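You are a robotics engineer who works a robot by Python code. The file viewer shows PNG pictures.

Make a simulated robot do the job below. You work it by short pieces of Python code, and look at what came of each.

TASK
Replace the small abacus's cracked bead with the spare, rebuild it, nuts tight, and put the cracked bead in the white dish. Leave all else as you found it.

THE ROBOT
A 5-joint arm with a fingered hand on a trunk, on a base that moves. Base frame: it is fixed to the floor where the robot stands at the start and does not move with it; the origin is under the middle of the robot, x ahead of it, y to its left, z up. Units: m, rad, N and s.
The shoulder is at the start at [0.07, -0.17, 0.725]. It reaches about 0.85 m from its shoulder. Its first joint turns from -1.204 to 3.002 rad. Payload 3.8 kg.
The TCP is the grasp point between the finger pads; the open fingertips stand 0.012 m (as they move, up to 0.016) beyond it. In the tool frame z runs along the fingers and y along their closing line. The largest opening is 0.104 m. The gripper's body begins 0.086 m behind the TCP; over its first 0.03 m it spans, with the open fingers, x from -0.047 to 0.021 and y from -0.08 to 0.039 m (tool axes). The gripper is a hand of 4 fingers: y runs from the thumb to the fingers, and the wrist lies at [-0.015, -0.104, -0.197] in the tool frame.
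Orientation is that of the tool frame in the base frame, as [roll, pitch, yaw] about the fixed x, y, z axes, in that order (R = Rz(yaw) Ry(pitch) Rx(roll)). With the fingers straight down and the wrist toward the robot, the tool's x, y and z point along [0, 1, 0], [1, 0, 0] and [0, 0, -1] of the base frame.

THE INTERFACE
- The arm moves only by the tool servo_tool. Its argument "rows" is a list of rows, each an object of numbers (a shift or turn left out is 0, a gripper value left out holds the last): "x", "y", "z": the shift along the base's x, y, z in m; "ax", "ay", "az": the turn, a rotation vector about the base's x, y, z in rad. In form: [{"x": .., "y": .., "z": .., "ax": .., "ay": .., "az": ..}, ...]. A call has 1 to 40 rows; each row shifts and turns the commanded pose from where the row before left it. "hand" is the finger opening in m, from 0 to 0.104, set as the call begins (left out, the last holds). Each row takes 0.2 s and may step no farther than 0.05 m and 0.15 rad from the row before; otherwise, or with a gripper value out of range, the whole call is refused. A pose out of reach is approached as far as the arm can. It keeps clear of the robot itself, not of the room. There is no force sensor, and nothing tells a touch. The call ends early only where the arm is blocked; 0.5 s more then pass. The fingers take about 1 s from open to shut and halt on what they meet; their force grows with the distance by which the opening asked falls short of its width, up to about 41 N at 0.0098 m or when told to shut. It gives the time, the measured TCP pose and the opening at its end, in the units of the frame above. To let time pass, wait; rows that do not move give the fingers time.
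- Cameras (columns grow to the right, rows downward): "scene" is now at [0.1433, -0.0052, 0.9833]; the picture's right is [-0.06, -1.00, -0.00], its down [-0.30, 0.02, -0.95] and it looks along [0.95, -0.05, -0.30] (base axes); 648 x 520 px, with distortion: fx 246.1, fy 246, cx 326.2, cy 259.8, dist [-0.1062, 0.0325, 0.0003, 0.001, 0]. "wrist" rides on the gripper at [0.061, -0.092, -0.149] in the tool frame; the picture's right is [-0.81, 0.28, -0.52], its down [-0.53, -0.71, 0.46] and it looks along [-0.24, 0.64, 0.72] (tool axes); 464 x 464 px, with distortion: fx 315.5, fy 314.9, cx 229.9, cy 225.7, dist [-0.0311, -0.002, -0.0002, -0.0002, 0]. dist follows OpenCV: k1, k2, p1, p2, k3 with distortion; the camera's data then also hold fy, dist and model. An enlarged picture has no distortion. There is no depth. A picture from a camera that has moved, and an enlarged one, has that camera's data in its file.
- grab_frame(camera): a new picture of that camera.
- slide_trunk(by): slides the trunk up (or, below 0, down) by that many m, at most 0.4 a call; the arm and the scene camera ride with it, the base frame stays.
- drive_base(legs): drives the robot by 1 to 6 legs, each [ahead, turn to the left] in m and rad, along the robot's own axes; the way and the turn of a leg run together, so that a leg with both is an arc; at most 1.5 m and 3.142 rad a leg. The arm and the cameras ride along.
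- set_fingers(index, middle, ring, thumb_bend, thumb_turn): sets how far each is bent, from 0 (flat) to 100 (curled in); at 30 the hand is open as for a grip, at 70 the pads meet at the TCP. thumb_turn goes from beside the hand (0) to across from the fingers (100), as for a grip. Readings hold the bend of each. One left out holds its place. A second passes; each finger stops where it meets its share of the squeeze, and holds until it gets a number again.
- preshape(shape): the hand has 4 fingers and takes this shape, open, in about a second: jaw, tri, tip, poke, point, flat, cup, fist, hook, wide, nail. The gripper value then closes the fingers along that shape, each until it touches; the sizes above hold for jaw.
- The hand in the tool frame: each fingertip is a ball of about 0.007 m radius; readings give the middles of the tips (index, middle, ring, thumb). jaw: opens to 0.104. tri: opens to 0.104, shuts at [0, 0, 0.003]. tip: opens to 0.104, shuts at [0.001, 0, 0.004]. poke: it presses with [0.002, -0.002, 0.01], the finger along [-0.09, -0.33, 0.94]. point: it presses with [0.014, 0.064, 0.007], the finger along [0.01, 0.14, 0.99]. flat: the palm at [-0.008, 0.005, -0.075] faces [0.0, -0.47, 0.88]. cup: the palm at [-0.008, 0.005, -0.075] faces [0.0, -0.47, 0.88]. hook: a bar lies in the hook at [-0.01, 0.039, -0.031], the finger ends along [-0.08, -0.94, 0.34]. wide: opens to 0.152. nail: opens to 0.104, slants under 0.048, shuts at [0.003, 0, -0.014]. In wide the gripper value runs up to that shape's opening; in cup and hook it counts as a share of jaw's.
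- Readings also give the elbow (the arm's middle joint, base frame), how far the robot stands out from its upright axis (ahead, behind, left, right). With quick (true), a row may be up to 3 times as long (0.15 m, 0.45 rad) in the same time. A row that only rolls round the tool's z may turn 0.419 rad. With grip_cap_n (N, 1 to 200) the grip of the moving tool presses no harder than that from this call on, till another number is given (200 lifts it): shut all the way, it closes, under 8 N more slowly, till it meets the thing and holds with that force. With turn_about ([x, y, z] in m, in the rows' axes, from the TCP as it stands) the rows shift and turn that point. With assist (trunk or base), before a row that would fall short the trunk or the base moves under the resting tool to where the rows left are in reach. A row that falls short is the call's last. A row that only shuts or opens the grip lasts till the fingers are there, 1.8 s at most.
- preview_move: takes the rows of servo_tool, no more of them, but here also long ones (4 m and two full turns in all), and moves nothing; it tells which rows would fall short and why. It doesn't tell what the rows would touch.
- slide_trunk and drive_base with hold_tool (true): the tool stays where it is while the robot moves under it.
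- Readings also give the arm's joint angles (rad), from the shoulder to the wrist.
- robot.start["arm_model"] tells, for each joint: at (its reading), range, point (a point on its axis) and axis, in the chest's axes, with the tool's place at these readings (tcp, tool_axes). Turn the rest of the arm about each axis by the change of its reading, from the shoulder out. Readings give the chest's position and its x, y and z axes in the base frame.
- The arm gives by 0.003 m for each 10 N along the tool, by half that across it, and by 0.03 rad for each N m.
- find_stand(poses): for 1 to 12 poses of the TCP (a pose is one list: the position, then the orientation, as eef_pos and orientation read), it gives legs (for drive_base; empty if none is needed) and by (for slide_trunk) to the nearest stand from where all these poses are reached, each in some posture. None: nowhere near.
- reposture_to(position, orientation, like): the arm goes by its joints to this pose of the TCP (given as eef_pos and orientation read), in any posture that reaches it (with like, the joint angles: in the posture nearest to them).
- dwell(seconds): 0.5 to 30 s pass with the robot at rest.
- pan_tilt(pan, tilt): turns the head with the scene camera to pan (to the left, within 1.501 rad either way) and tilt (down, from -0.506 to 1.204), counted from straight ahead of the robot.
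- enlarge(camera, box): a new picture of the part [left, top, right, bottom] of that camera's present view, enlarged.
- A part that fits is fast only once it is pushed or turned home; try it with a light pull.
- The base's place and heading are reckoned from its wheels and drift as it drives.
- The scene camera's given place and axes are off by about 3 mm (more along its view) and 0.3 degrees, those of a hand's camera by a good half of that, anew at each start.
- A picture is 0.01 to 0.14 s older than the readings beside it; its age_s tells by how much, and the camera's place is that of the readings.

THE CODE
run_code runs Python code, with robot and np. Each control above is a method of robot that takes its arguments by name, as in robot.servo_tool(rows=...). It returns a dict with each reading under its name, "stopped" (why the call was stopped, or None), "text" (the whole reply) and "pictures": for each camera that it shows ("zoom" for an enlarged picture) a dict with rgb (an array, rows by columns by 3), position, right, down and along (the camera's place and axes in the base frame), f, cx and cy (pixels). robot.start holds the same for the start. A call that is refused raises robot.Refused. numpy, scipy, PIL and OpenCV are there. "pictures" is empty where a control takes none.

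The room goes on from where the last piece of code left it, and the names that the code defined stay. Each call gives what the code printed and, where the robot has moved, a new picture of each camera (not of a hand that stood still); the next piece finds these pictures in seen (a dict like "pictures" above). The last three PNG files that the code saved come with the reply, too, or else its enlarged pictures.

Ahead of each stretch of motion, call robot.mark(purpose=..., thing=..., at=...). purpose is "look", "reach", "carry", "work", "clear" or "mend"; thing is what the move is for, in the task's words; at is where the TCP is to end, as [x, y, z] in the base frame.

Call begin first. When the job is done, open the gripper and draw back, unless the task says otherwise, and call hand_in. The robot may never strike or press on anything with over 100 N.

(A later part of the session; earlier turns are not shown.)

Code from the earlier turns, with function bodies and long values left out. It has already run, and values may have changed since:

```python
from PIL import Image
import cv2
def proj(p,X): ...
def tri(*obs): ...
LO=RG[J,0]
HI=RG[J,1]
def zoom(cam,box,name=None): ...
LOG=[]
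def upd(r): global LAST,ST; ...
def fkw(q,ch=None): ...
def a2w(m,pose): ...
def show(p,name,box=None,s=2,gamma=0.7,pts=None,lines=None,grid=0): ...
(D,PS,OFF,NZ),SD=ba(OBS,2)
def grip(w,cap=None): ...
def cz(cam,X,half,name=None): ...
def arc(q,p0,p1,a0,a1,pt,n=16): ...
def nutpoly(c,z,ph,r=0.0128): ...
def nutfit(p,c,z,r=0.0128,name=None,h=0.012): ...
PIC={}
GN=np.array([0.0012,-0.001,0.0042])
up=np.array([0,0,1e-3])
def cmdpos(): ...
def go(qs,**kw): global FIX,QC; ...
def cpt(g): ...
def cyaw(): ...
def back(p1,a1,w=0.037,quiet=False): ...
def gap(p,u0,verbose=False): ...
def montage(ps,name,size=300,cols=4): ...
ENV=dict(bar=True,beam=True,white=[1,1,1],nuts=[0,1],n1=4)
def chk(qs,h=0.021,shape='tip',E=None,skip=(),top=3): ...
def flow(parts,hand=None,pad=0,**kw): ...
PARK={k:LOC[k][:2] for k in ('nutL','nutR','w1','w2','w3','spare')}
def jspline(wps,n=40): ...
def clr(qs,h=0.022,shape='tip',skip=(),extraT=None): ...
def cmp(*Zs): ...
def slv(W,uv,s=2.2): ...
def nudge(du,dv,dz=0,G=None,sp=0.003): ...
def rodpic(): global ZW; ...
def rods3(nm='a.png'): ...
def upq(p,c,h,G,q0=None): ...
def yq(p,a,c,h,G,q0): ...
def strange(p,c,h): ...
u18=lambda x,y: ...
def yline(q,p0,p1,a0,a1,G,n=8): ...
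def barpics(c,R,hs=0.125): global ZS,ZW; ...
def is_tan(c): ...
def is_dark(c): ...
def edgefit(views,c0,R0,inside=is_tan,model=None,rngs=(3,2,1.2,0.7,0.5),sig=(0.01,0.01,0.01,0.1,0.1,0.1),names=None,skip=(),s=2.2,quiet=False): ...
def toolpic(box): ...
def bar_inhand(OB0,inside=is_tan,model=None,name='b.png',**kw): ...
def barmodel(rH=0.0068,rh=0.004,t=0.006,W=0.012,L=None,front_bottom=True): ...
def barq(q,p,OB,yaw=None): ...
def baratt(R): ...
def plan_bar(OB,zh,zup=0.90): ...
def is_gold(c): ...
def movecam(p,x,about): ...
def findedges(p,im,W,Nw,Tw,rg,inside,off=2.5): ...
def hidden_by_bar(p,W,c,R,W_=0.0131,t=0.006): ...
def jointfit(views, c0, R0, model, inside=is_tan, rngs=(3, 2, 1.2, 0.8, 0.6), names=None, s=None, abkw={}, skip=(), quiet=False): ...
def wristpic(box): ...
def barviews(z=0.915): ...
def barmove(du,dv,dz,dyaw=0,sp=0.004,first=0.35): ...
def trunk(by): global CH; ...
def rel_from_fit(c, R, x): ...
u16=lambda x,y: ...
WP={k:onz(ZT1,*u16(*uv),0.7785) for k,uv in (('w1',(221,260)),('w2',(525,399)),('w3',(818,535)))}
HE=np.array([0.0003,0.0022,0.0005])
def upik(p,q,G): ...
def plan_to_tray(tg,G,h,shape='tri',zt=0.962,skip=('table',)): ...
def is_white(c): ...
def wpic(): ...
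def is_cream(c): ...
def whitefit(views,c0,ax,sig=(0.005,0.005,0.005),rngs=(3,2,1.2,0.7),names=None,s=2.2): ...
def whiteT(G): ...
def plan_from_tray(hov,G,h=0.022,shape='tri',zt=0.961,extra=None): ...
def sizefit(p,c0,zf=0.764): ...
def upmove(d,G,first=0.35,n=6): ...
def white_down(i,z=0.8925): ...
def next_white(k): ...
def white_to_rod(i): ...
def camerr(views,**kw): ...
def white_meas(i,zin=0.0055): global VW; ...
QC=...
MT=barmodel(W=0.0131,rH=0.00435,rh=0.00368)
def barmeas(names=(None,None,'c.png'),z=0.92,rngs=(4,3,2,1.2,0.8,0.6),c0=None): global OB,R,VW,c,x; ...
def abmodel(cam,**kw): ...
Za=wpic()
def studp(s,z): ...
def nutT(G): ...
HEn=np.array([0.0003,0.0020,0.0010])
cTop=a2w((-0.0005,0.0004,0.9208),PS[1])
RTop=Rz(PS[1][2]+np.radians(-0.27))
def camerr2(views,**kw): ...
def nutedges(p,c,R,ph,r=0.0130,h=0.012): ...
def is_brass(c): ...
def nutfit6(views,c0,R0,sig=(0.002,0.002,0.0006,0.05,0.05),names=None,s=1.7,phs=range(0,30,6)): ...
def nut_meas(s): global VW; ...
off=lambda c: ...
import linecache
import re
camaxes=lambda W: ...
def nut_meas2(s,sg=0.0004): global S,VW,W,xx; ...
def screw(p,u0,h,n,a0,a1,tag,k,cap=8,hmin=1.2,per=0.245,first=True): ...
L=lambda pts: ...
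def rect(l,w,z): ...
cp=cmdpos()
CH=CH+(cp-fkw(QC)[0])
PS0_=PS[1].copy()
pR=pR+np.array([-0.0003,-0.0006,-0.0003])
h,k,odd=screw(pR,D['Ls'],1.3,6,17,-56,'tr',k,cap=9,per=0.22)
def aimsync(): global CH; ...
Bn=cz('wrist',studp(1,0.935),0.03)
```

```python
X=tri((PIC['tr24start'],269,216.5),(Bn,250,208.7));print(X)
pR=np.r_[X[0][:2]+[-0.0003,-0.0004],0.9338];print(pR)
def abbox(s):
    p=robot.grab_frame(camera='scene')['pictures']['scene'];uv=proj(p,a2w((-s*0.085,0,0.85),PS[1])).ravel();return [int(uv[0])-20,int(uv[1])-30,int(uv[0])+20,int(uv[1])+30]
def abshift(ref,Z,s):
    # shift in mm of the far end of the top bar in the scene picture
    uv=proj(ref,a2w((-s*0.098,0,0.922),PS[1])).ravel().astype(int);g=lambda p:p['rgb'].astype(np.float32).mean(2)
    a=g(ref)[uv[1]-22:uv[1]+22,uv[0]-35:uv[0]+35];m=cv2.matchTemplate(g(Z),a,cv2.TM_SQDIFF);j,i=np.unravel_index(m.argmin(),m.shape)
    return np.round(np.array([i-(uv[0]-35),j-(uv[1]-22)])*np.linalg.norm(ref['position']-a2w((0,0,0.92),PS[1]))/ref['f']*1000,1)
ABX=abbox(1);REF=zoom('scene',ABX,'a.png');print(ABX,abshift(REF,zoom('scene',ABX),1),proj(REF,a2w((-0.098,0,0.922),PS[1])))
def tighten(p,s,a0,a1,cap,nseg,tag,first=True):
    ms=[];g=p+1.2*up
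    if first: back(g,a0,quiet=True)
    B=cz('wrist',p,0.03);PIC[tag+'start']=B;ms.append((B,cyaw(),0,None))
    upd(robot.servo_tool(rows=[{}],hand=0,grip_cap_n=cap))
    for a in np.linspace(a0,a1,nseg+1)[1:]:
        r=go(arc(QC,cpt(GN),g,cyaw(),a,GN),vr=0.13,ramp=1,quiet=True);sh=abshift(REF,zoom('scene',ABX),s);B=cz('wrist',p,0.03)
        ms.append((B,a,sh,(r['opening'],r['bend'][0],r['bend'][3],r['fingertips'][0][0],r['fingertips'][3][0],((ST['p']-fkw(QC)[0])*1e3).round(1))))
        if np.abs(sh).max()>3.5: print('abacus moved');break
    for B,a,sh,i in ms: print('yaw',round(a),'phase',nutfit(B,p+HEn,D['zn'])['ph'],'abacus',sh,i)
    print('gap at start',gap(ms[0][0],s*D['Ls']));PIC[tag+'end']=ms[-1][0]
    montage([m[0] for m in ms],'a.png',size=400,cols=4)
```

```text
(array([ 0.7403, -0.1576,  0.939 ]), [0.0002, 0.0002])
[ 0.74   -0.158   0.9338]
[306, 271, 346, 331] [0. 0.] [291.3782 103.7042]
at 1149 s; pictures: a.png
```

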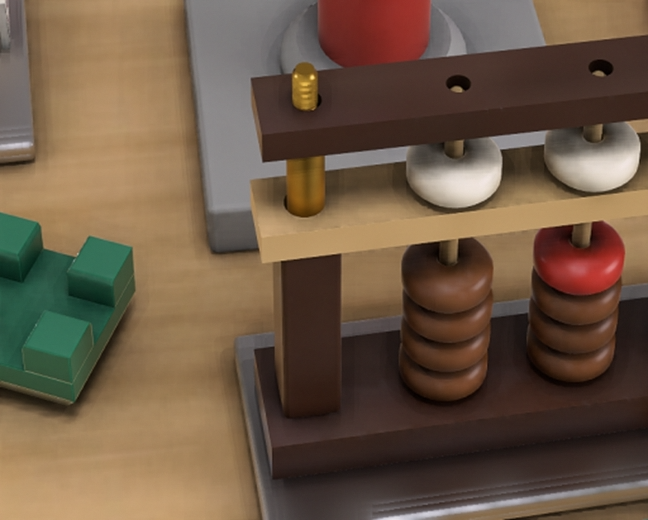

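```python
pR[2]=0.9332
robot.mark(purpose='work',thing='right nut',at=[float(a) for a in pR+[0,0,0.005]])
tighten(pR,1,17,-55,11,3,'tr25')
```

```text
yaw 17 phase 15.8 abacus 0 None
yaw -7 phase 14.9 abacus [0. 0.] (0.0189, 63.0, 62.0, 0.0002, -0.0007, array([-1.2, -0.5,  0.8]))
yaw -31 phase 5.5 abacus [0. 0.] (0.0202, 63.0, 62.0, 0.0013, -0.0037, array([ 0.2, -0.2, -0.2]))
yaw -55 phase 24.8 abacus [-0.6 -0.3] (0.0188, 61.0, 62.0, -0.0008, -0.0048, array([0.5, 1.9, 0.5]))
gap at start 0.86
at 1160 s; pictures: scene, wrist, a.png
```

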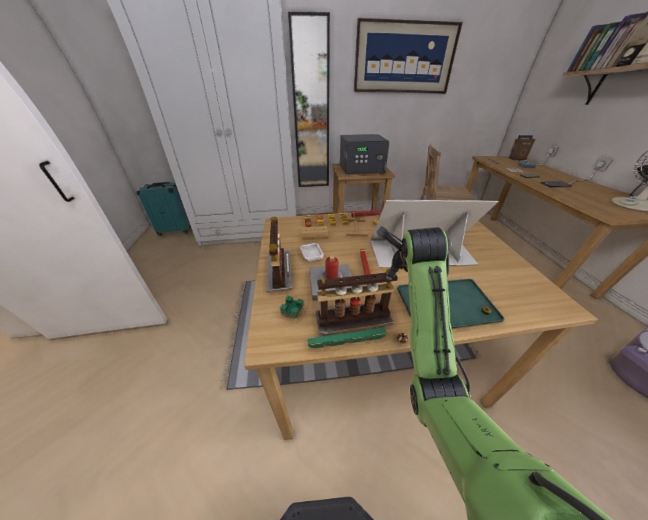

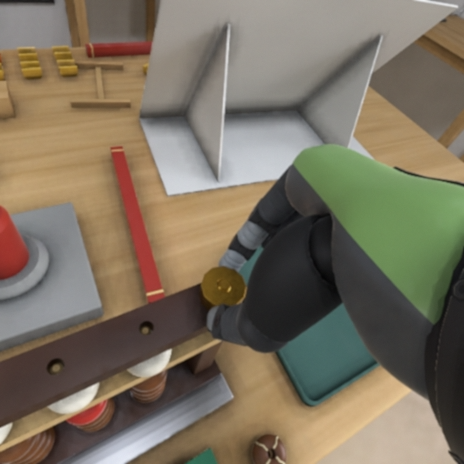

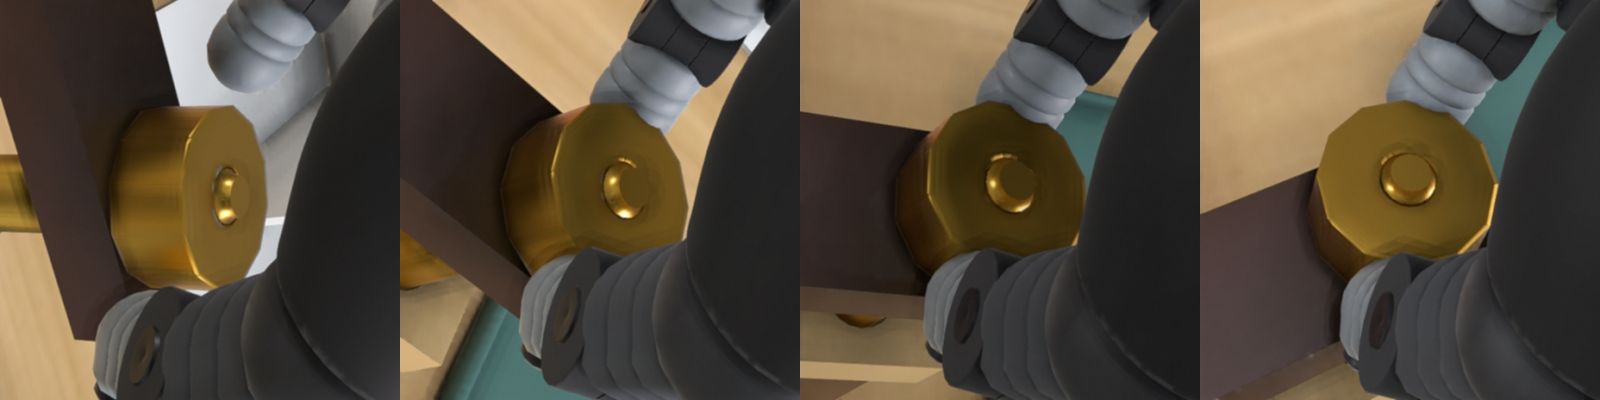

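```python
robot.mark(purpose='work',thing='right nut',at=[float(a) for a in pR+[0,0,0.005]])
tighten(pR,1,17,-55,13,3,'tr26')
```

```text
yaw 17 phase 25.6 abacus 0 None
yaw -7 phase 24.5 abacus [0. 0.] (0.0157, 64.0, 65.0, 0.0009, -0.0057, array([ 1.1,  2. , -0.2]))
yaw -31 phase 21.8 abacus [-0.6 -0.3] (0.0159, 63.0, 62.0, 0.0, 0.0019, array([-0.9,  0.2,  0.3]))
yaw -55 phase 20.5 abacus [-0.3  0. ] (0.0151, 61.0, 62.0, 0.0006, -0.0053, array([1.8, 1.8, 1.4]))
gap at start 1.21
at 1170 s; pictures: scene, wrist, a.png
```

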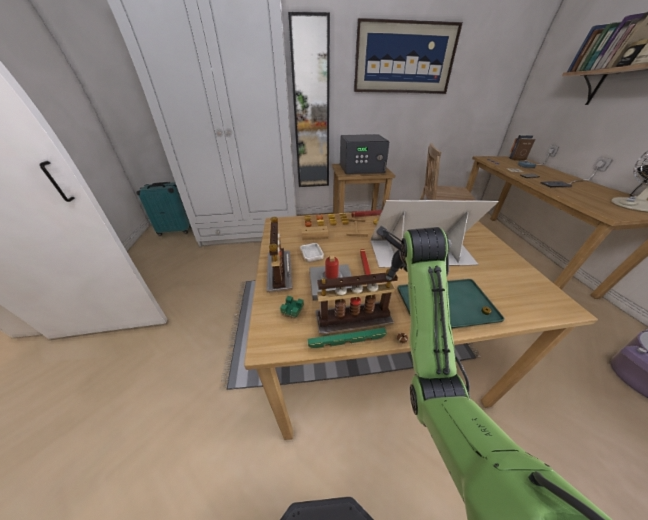

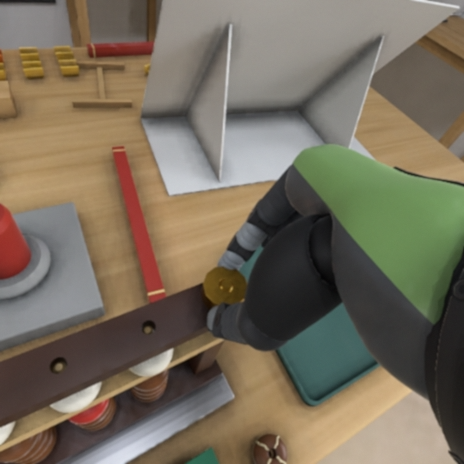

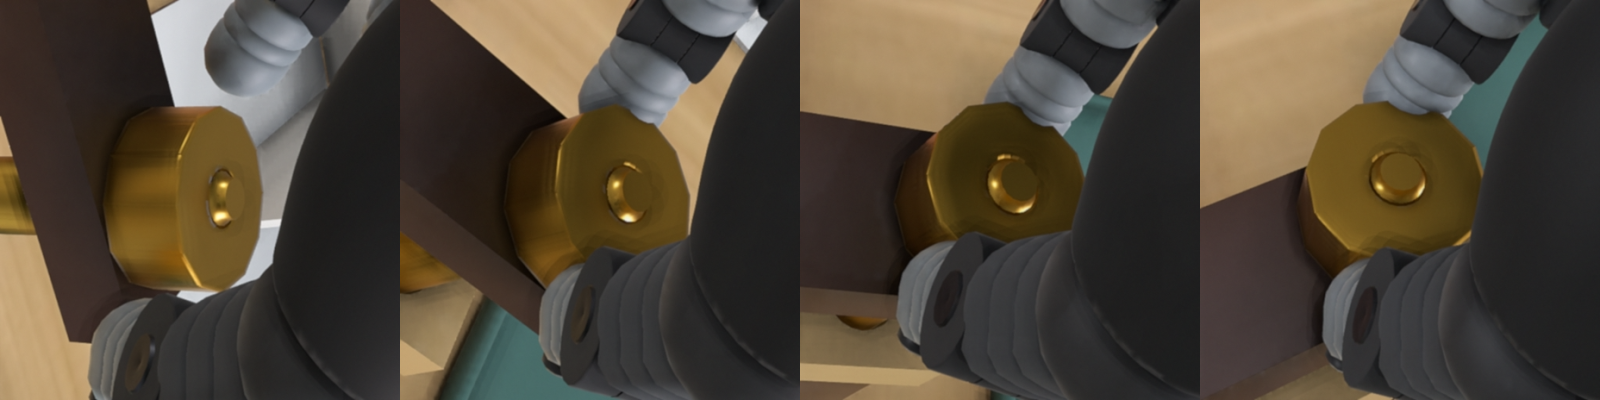

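```python
def crop(p,cx,cy,w=50,s=5):
    im=Image.fromarray((255*(p['rgb']/255.)**0.7).astype(np.uint8)).crop((cx-w,cy-w,cx+w,cy+w)).resize((2*w*s,2*w*s),Image.BICUBIC);return np.array(im)
items=[('r1end',295,216),('r2end',268,246),('r3end',268,240),('tr24start',260,217),('tr25start',268,228),('tr26start',262,230)]
ims=[crop(PIC[k_],x_,y_,45,5) for k_,x_,y_ in items]
Image.fromarray(np.vstack([np.hstack(ims[:3]),np.hstack(ims[3:])])).save('a.png')
for k_,_,_ in items:
    p_=PIC[k_];print(k_,p_['f'],p_['along'].round(3),p_['position'].round(4))
n=0
for i,L_ in enumerate(LOG):
    if L_['shape']=='tip' and L_['t']<420 and n<200:
        y=L_['R'][:,1];n+=1
        if n<14 or (L_['p'][1]<-0.1 and n<200 and L_['op']<0.03 and L_['p'][2]>0.93 and L_['p'][0]>0.7 and L_['t']<300): print(i,L_['t'],L_['op'],round(np.degrees(np.arctan2(y[1],y[0]))),L_['p'].round(3),L_['bend'][0],L_['bend'][3],L_['tips'][0][0],L_['tips'][3][0])
```

```text
r1end 1452.0 [ 0.774 -0.411 -0.482] [ 0.6221 -0.0519  1.0335]
r2end 1455.8 [ 0.804 -0.398 -0.443] [ 0.6133 -0.0535  1.025 ]
r3end 1453.3 [ 0.802 -0.398 -0.446] [ 0.6132 -0.0536  1.0243]
tr24start 1466.0 [ 0.797 -0.384 -0.466] [ 0.6101 -0.0522  1.029 ]
tr25start 1450.8 [ 0.797 -0.385 -0.466] [ 0.6118 -0.0543  1.0274]
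tr26start 1452.0 [ 0.796 -0.386 -0.466] [ 0.6113 -0.0545  1.0266]
2 14.8 0.0978 -11 [0.742 0.144 1.324] 31.0 30.0 0.0001 0.0
3 18.7 0.0447 3 [0.789 0.025 0.996] 52.0 53.0 0.0004 -0.0001
4 21.1 0.0447 -30 [0.779 0.024 0.937] 52.0 53.0 0.0004 -0.0001
5 23.0 0.0212 -30 [0.78  0.023 0.937] 62.0 61.0 0.0 0.0001
6 26.6 0.0204 38 [0.782 0.028 0.941] 64.0 60.0 0.0004 0.002
7 28.0 0.04 38 [0.781 0.03  0.941] 55.0 55.0 0.0008 0.0005
8 30.9 0.04 -30 [0.782 0.024 0.94 ] 54.0 55.0 0.0008 0.0005
9 32.6 0.0211 -30 [0.782 0.024 0.94 ] 62.0 61.0 0.0004 -0.0004
10 35.7 0.0195 38 [0.78  0.026 0.94 ] 63.0 61.0 0.0 0.0023
11 40.0 0.0372 -33 [0.78  0.023 0.94 ] 55.0 56.0 -0.0007 0.0004
12 41.5 0.0213 -33 [0.782 0.024 0.938] 63.0 61.0 0.0008 0.0004
13 44.7 0.0194 41 [0.78  0.029 0.94 ] 63.0 62.0 -0.0004 0.0007
14 49.4 0.039 -33 [0.78  0.024 0.94 ] 56.0 54.0 0.0003 -0.0001
93 275.1 0.0194 -59 [ 0.742 -0.158  0.94 ] 57.0 66.0 -0.0006 -0.001
94 278.4 0.0183 15 [ 0.744 -0.158  0.941] 61.0 66.0 0.0009 0.0004
96 284.2 0.0197 -54 [ 0.743 -0.162  0.94 ] 61.0 62.0 0.0002 0.0001
97 287.3 0.02 18 [ 0.744 -0.158  0.94 ] 64.0 62.0 0.0007 0.001
99 293.7 0.0254 -54 [ 0.742 -0.162  0.938] 61.0 61.0 -0.0007 0.0
100 297.0 0.0223 18 [ 0.743 -0.158  0.94 ] 63.0 63.0 0.0013 0.0013
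at 1170 s; pictures: a.png
```

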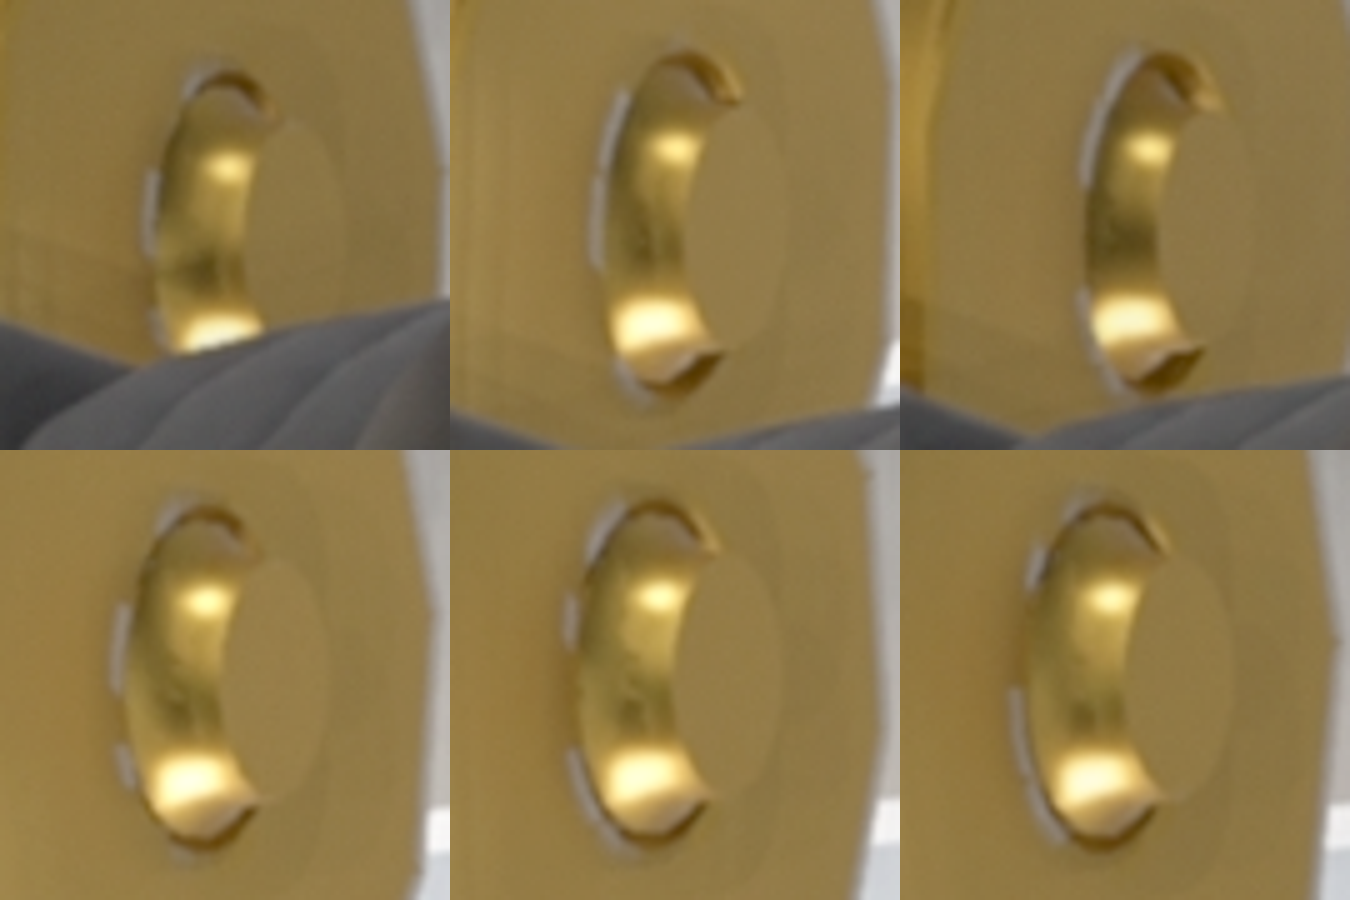

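```python
aimsync()
Z=cz('scene',np.r_[WP['nutL'][:2],0.77],0.04);V=np.array(nutpoly(WP['nutL'][:2],0.776,0));show(Z,'a.png',None,1.5,lines=[proj(Z,V)]);print(WP['nutL'])
print(nutfit(Z,WP['nutL'],0.776))
ENV['nuts']=[0,1];PK=PARK.pop('nutL')
tg=np.r_[WP['nutL'][:2],0.7712]-HE
p0=cpt(GN);V=[arc(QC,p0,p0+[0,0,0.012],cyaw(),-52,GN)[-1]];V.append(arc(V[-1],p0+[0,0,0.012],p0+[-0.002,-0.006,0.026],-52,-44,GN)[-1])
rs=a2w((D['Ls']+0.005,0,0.962),PS[1]);q=V[-1]
for p in [np.r_[rs[:2]*0.72+tg[:2]*0.28,0.95],np.r_[rs[:2]*0.2+tg[:2]*0.8,0.875],tg+[0,0,0.045],tg+[0,0,0.02],tg]: q=upik(p,q,GN);V.append(q)
qs=jspline([QC]+V,48);print(chk(qs,0.027,'tip',skip=('table',),top=5),np.minimum(np.array(qs)-LO,HI-np.array(qs)).min().round(3))
print((clr(qs,0.027,'tip')*1000).round(0))
for q in qs[::4]: P,R=fkw(q);print((P+R@GN).round(4),np.degrees(np.arccos(-R[2,2])).round(1),np.degrees(np.arctan2(R[1,1],R[0,1])).round(1))
```

```text
aim drift [0.14 0.03 0.27] reading - aim [1.67 1.78 1.14]
[ 0.6362 -0.4852  0.776 ]
{'c': array([ 0.6365, -0.486 ]), 'z': 0.7752, 'ph': 20.8, 'r': 0.01355, 'top': [(421, 21), (421, 21), (421, 21), (421, 21), (421, 21)]}
[(5.2, 'thumb', 'nut1', 0), (5.3, 'index', 'rim', 47), (5.7, 'thumb', 'bar', 0), (14.2, 'thumb', 'postR', 0), (29.6, 'thumb', 'rod3', 0)] 0.116
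[  5.   5.   6.   7.   8.  10.  12.  15.  17.  18.  18.  17.  16.  18.  26.  38.  51.  64.  76.  88. 101. 114. 128. 132. 132. 133. 126. 118. 111.
 104.  97.  90.  83.  76.  70.  62.  54.  48.  42.  37.  32.  26.  21.  16.  12.   9.   7.   4.]
[ 0.7402 -0.1577  0.9374] 20.6 -54.5
[ 0.7401 -0.1582  0.9476] 17.9 -51.7
[ 0.7386 -0.1613  0.9592] 13.5 -46.9
[ 0.7364 -0.172   0.9588] 8.9 -43.0
[ 0.7184 -0.2308  0.9537] 1.9 -43.9
[ 0.6996 -0.2892  0.9382] 1.5 -50.1
[ 0.6798 -0.3562  0.9109] 1.1 -62.0
[ 0.6598 -0.4134  0.8814] 0.1 -71.6
[ 0.6478 -0.4491  0.8533] 0.4 -74.8
[ 0.6382 -0.478   0.8275] 0.4 -76.9
[ 0.6358 -0.4889  0.8074] 0.1 -77.0
[ 0.6359 -0.4874  0.7847] 0.0 -76.1
at 1170 s; pictures: scene, wrist, a.png
```

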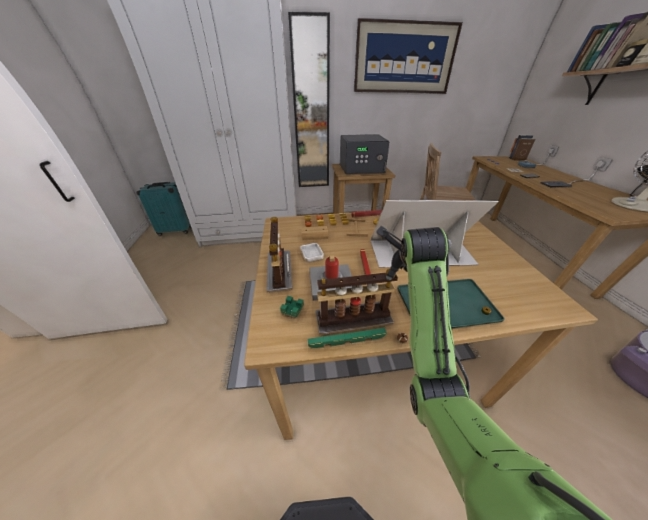

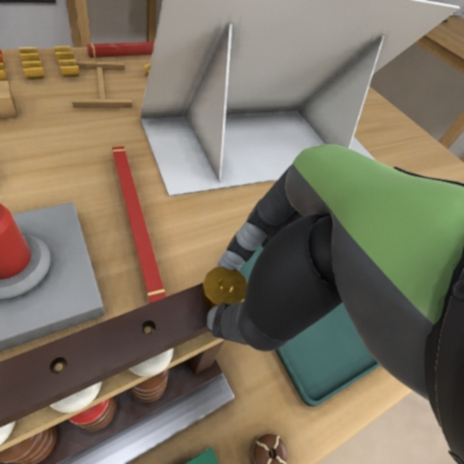

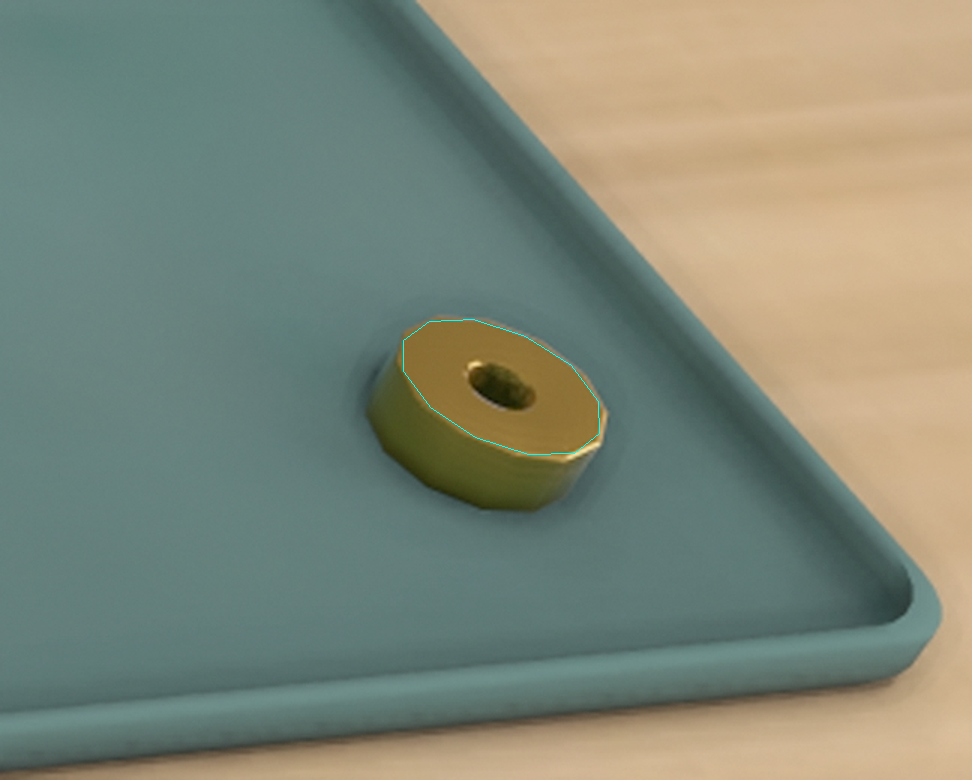

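```python
tg=np.r_[WP['nutL'][:2],0.7712]-HE+[-0.0010,0.0004,0]
V=V[:4];q=V[-1]
for p in [tg+[0,0,0.045],tg+[0,0,0.02],tg]: q=upik(p,q,GN);V.append(q)
qs=jspline([QC]+V,48);print((clr(qs,0.027,'tip')*1000).round(0))
robot.mark(purpose='clear',thing='right nut',at=[float(v) for v in ST['p']])
grip(0.039)
robot.mark(purpose='reach',thing='left nut',at=[float(v) for v in fkw(qs[-1])[0]])
flow([(qs[:8],0.012),(qs[8:42],0.034),(qs[42:],0.008)])
Z=wpic();Pn=np.array(nutpoly(np.array([GN[0],GN[1],0]),GN[2]-0.0048,0))
show(Z,'a.png',None,2.2,grid=50,lines=[proj(Z,Pn)]);print(LAST['fingertips'])
cz('scene',studp(1,0.93),0.03,'b.png')
```

```text
[  5.   5.   6.   7.   8.  10.  12.  15.  17.  18.  18.  17.  16.  18.  25.  37.  50.  63.  75.  87. 100. 114. 127. 132. 132. 134. 126. 119. 111.
 104.  97.  90.  83.  77.  70.  63.  54.  48.  42.  37.  32.  26.  21.  16.  13.   9.   7.   4.]
t 1171.7 grip 0.039 stop None p [ 0.7382 -0.1602  0.9375] op 0.0408 bend [54.0, 93.0, 95.0, 54.0, 100.0] tips [0.0004, 0.0278, 0.0042] [-0.0003, -0.027, 0.0028]
t 1177.4 n 23 stop None p [ 0.634  -0.4867  0.7757] err [0.  1.6 0.8] bend [55.0, 93.0, 95.0, 54.0, 100.0] tip [0.0004, 0.0278, 0.0042]
[[0.0004, 0.0278, 0.0042], [-0.0081, -0.0036, -0.0484], [-0.0242, -0.007, -0.0561], [-0.0003, -0.027, 0.0028]]
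at 1177 s; pictures: scene, wrist, a.png, b.png
```

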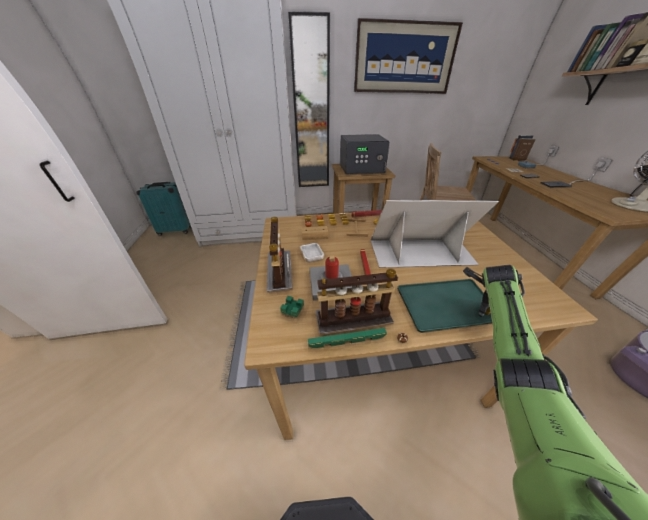

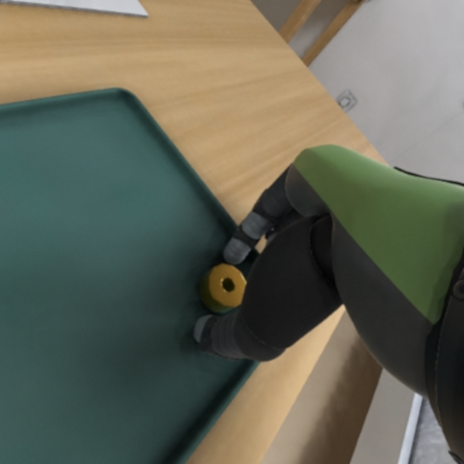

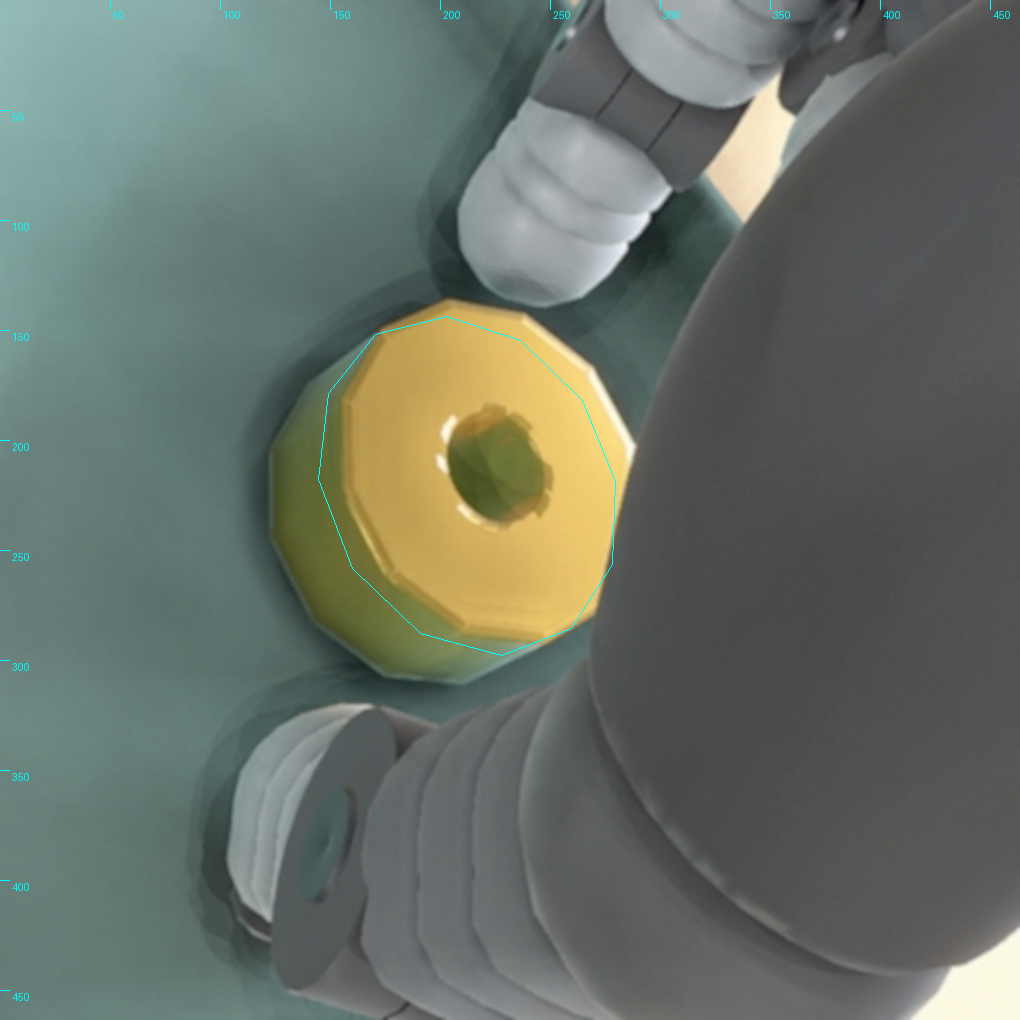

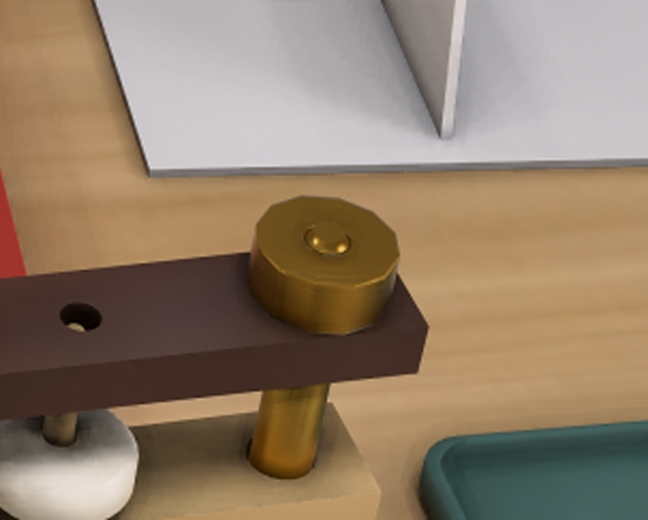

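```python
grip(0,3);Za2=wpic();cmp(Za,Za2)
PS[1]=PS0_.copy()
VS=[(cz('scene',a2w((-0.055,0,0.912),PS[1]),0.06),1),(cz('scene',a2w((0.055,0,0.912),PS[1]),0.06),1)]
import glob
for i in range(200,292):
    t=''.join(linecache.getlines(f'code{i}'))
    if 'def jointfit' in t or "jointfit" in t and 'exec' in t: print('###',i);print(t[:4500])
```

```text
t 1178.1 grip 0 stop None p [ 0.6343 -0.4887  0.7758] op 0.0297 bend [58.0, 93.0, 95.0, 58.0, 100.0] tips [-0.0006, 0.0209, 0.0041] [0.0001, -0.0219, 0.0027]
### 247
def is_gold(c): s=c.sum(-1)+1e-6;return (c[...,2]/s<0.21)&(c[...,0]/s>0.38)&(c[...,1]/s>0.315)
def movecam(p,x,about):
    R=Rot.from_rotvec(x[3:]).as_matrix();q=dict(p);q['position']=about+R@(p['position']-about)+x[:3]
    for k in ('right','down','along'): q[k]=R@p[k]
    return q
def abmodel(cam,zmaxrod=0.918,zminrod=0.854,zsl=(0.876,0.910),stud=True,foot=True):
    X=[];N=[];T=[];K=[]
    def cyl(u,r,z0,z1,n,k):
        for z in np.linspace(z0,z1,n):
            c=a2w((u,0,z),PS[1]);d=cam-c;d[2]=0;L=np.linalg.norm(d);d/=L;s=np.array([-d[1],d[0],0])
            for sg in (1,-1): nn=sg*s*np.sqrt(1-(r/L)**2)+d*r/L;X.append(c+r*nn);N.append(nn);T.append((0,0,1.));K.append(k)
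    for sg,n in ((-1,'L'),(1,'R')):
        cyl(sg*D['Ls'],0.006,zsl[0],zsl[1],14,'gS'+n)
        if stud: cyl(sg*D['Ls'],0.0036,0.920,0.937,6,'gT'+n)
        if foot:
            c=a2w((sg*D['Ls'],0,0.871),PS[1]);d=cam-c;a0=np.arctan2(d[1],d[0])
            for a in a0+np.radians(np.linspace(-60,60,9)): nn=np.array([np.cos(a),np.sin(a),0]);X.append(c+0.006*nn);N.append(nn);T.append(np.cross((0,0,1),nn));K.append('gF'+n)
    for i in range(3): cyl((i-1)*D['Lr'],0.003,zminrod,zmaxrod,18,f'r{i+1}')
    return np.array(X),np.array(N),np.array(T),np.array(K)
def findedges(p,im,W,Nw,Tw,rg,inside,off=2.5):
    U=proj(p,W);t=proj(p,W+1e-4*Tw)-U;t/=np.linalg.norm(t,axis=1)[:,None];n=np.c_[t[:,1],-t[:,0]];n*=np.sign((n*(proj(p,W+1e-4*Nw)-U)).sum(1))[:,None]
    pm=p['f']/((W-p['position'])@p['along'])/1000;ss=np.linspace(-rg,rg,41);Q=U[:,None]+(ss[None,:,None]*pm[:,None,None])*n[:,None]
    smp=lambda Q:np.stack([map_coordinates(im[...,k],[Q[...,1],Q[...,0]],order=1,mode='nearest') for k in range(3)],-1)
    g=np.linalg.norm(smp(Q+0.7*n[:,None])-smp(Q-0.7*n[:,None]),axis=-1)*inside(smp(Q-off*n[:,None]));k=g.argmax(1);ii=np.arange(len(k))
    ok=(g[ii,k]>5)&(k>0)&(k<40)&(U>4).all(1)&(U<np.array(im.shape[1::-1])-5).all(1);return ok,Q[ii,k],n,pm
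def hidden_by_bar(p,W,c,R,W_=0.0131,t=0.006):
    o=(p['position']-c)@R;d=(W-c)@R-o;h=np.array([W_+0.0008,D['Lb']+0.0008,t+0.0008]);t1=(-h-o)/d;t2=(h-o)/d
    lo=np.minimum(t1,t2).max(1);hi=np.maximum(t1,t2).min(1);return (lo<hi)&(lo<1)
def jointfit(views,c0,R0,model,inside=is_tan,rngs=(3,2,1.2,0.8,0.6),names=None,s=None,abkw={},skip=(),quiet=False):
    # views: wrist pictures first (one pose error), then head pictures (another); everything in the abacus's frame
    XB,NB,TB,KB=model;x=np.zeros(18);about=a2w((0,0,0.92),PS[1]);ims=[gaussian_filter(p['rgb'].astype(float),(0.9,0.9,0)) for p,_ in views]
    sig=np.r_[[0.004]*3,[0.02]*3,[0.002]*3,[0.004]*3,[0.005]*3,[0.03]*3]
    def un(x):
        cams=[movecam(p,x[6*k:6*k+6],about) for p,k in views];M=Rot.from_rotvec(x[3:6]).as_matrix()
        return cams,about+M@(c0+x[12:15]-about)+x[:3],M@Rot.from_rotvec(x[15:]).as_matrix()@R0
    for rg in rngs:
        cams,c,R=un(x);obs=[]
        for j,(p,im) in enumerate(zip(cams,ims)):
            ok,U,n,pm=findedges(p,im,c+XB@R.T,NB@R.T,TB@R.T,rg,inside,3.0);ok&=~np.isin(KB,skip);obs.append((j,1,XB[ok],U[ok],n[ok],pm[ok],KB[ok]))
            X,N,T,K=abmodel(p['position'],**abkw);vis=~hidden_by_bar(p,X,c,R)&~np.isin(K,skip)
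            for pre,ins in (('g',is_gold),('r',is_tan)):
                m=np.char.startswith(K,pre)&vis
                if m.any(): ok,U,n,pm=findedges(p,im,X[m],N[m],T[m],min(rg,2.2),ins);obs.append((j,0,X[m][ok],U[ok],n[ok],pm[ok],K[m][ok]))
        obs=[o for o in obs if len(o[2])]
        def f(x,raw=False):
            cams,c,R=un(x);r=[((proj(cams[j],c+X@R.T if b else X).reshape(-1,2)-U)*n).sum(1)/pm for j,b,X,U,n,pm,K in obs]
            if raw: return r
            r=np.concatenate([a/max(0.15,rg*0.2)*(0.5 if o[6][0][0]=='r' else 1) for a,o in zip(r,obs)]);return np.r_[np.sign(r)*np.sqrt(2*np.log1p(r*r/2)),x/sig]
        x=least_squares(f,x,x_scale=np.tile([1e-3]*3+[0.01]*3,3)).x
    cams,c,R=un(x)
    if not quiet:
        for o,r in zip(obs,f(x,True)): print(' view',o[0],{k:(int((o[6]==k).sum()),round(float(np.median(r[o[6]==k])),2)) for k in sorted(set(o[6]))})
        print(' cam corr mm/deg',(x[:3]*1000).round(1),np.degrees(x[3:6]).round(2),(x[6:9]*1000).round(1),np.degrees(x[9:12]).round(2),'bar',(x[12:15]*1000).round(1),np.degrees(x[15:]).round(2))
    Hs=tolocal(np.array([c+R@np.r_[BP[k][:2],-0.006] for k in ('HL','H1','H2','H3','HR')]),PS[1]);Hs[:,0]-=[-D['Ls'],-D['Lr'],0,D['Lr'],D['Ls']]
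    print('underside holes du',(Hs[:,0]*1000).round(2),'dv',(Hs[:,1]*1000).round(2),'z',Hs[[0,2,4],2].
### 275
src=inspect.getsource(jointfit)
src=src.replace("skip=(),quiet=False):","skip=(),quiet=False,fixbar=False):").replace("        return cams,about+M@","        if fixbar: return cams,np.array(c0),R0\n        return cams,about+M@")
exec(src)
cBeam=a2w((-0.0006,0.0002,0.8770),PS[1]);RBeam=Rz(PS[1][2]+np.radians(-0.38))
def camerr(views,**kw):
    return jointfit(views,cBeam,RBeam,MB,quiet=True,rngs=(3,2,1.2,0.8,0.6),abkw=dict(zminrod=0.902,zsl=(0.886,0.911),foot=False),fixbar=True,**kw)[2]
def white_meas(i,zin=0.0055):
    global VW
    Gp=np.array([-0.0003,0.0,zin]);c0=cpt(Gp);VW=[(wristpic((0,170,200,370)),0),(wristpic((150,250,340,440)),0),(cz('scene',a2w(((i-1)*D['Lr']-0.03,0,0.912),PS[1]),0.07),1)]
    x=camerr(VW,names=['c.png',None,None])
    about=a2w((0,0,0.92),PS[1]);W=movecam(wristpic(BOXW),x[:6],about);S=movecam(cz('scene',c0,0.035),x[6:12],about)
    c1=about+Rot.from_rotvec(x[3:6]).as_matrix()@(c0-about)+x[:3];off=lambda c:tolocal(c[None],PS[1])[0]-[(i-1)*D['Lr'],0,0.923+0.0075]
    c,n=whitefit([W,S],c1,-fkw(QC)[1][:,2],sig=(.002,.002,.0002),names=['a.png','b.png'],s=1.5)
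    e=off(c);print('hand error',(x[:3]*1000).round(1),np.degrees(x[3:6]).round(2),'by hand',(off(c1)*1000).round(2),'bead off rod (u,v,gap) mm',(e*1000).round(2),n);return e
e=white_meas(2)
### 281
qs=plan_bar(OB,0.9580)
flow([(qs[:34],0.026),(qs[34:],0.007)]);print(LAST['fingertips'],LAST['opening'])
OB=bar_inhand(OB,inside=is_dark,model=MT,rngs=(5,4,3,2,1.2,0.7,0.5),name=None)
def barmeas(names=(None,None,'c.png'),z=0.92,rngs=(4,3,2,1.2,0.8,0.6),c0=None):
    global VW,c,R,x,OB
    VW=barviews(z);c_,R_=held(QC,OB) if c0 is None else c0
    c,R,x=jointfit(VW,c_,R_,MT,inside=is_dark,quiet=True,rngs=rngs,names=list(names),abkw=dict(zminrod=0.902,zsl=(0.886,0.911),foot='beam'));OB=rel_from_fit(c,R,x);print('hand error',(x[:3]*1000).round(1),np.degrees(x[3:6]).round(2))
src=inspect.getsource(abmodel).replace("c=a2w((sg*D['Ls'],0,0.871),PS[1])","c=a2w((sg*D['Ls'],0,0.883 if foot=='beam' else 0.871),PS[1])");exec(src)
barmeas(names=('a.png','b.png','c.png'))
at 1178 s; pictures: scene, wrist, a.png
```

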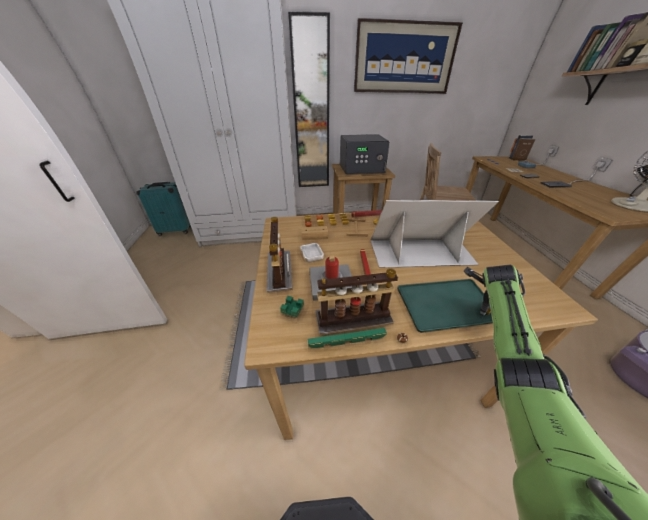

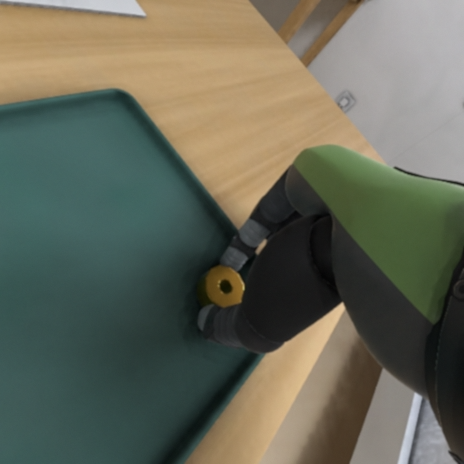

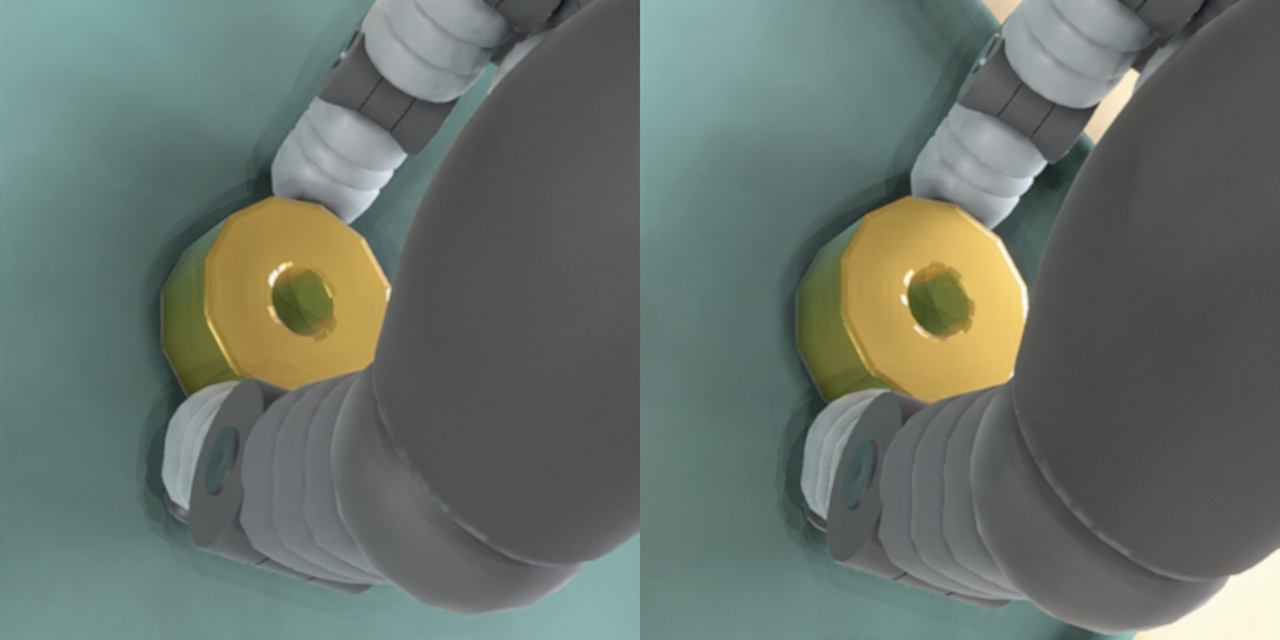

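```python
r=robot.grab_frame(camera='wrist');print({k_:v for k_,v in r.items() if k_ not in ('pictures','text')})
Za2=wpic();cmp(Za,Za2)
cB,RB,x=jointfit(VS,cTop,RTop,MT,inside=is_dark,quiet=False,rngs=(3,2,1.2,0.8,0.6),abkw=dict(zminrod=0.902,zmaxrod=0.914,zsl=(0.886,0.911),foot='beam'),names=['b.png','c.png'])
print([ (L_['t'],L_['op'],L_['tips'][0],L_['tips'][3]) for L_ in LOG if 905<L_['t']<922])
```

```text
{'stopped': None, 'taken': ''}
 view 0 {'H1': (23, 0.21), 'H2': (23, 0.16), 'HL': (14, 0.13), 'back': (33, 0.06), 'bottom': (33, 0.14), 'endL': (10, -0.06), 'front': (34, -0.07)}
 view 0 {'gFL': (8, -0.08), 'gSL': (16, -0.08), 'gTL': (8, -0.15)}
 view 0 {'rBbottom': (36, 0.02), 'rBendL': (8, 0.19), 'rBfront': (8, -0.03)}
 view 1 {'H2': (24, 0.16), 'H3': (23, 0.1), 'back': (28, 0.11), 'bottom': (36, 0.13), 'endR': (6, 0.05), 'front': (34, -0.02)}
 view 1 {'gFR': (2, -0.06), 'gSR': (14, -0.09), 'gTR': (1, -0.05)}
 view 1 {'rBbottom': (36, 0.05), 'rBendR': (9, 0.21), 'rBfront': (11, -0.0)}
 cam corr mm/deg [ 0.6 -0.8 -0.8] [-0.09  0.12 -0.3 ] [ 1.8 -0.7 -1.8] [ 0.18  0.12 -0.13] bar [ 0.9 -1.3 -1.3] [-0.2   0.26 -0.68]
underside holes du [1.43 1.42 1.41 1.4  1.39] dv [4.09 3.04 2.05 1.05 0.01] z [0.9122 0.9127 0.9133] att [-0.34  0.34 -1.25]
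[(905.1, 0.0216, [0.0089, 0.0177, 0.0044], [0.0003, -0.0211, 0.0028]), (906.1, 0.0216, [0.0089, 0.0177, 0.0044], [0.0003, -0.0211, 0.0028]), (907.0, 0.0215, [0.0089, 0.0177, 0.0044], [-0.0012, -0.0202, 0.0031]), (907.9, 0.0215, [0.0089, 0.0177, 0.0044], [-0.0012, -0.0202, 0.0031]), (908.7, 0.0215, [0.0089, 0.0177, 0.0044], [-0.0012, -0.0202, 0.0031]), (909.6, 0.0214, [0.0089, 0.0177, 0.0044], [0.0001, -0.0211, 0.0035]), (911.0, 0.0383, [0.0082, 0.0276, 0.0035], [-0.0007, -0.0282, 0.0031]), (911.9, 0.0981, [0.0009, 0.0587, 0.0019], [-0.0004, -0.0594, 0.0024]), (916.3, 0.0372, [0.0011, 0.0266, 0.0029], [0.0, -0.0267, 0.0026]), (917.0, 0.0225, [0.0, 0.0198, 0.0052], [0.0006, -0.0186, 0.0029]), (921.2, 0.0164, [0.0002, 0.0176, 0.0054], [-0.0002, -0.0188, 0.0039])]
at 1178 s; pictures: a.png, b.png, c.png
```

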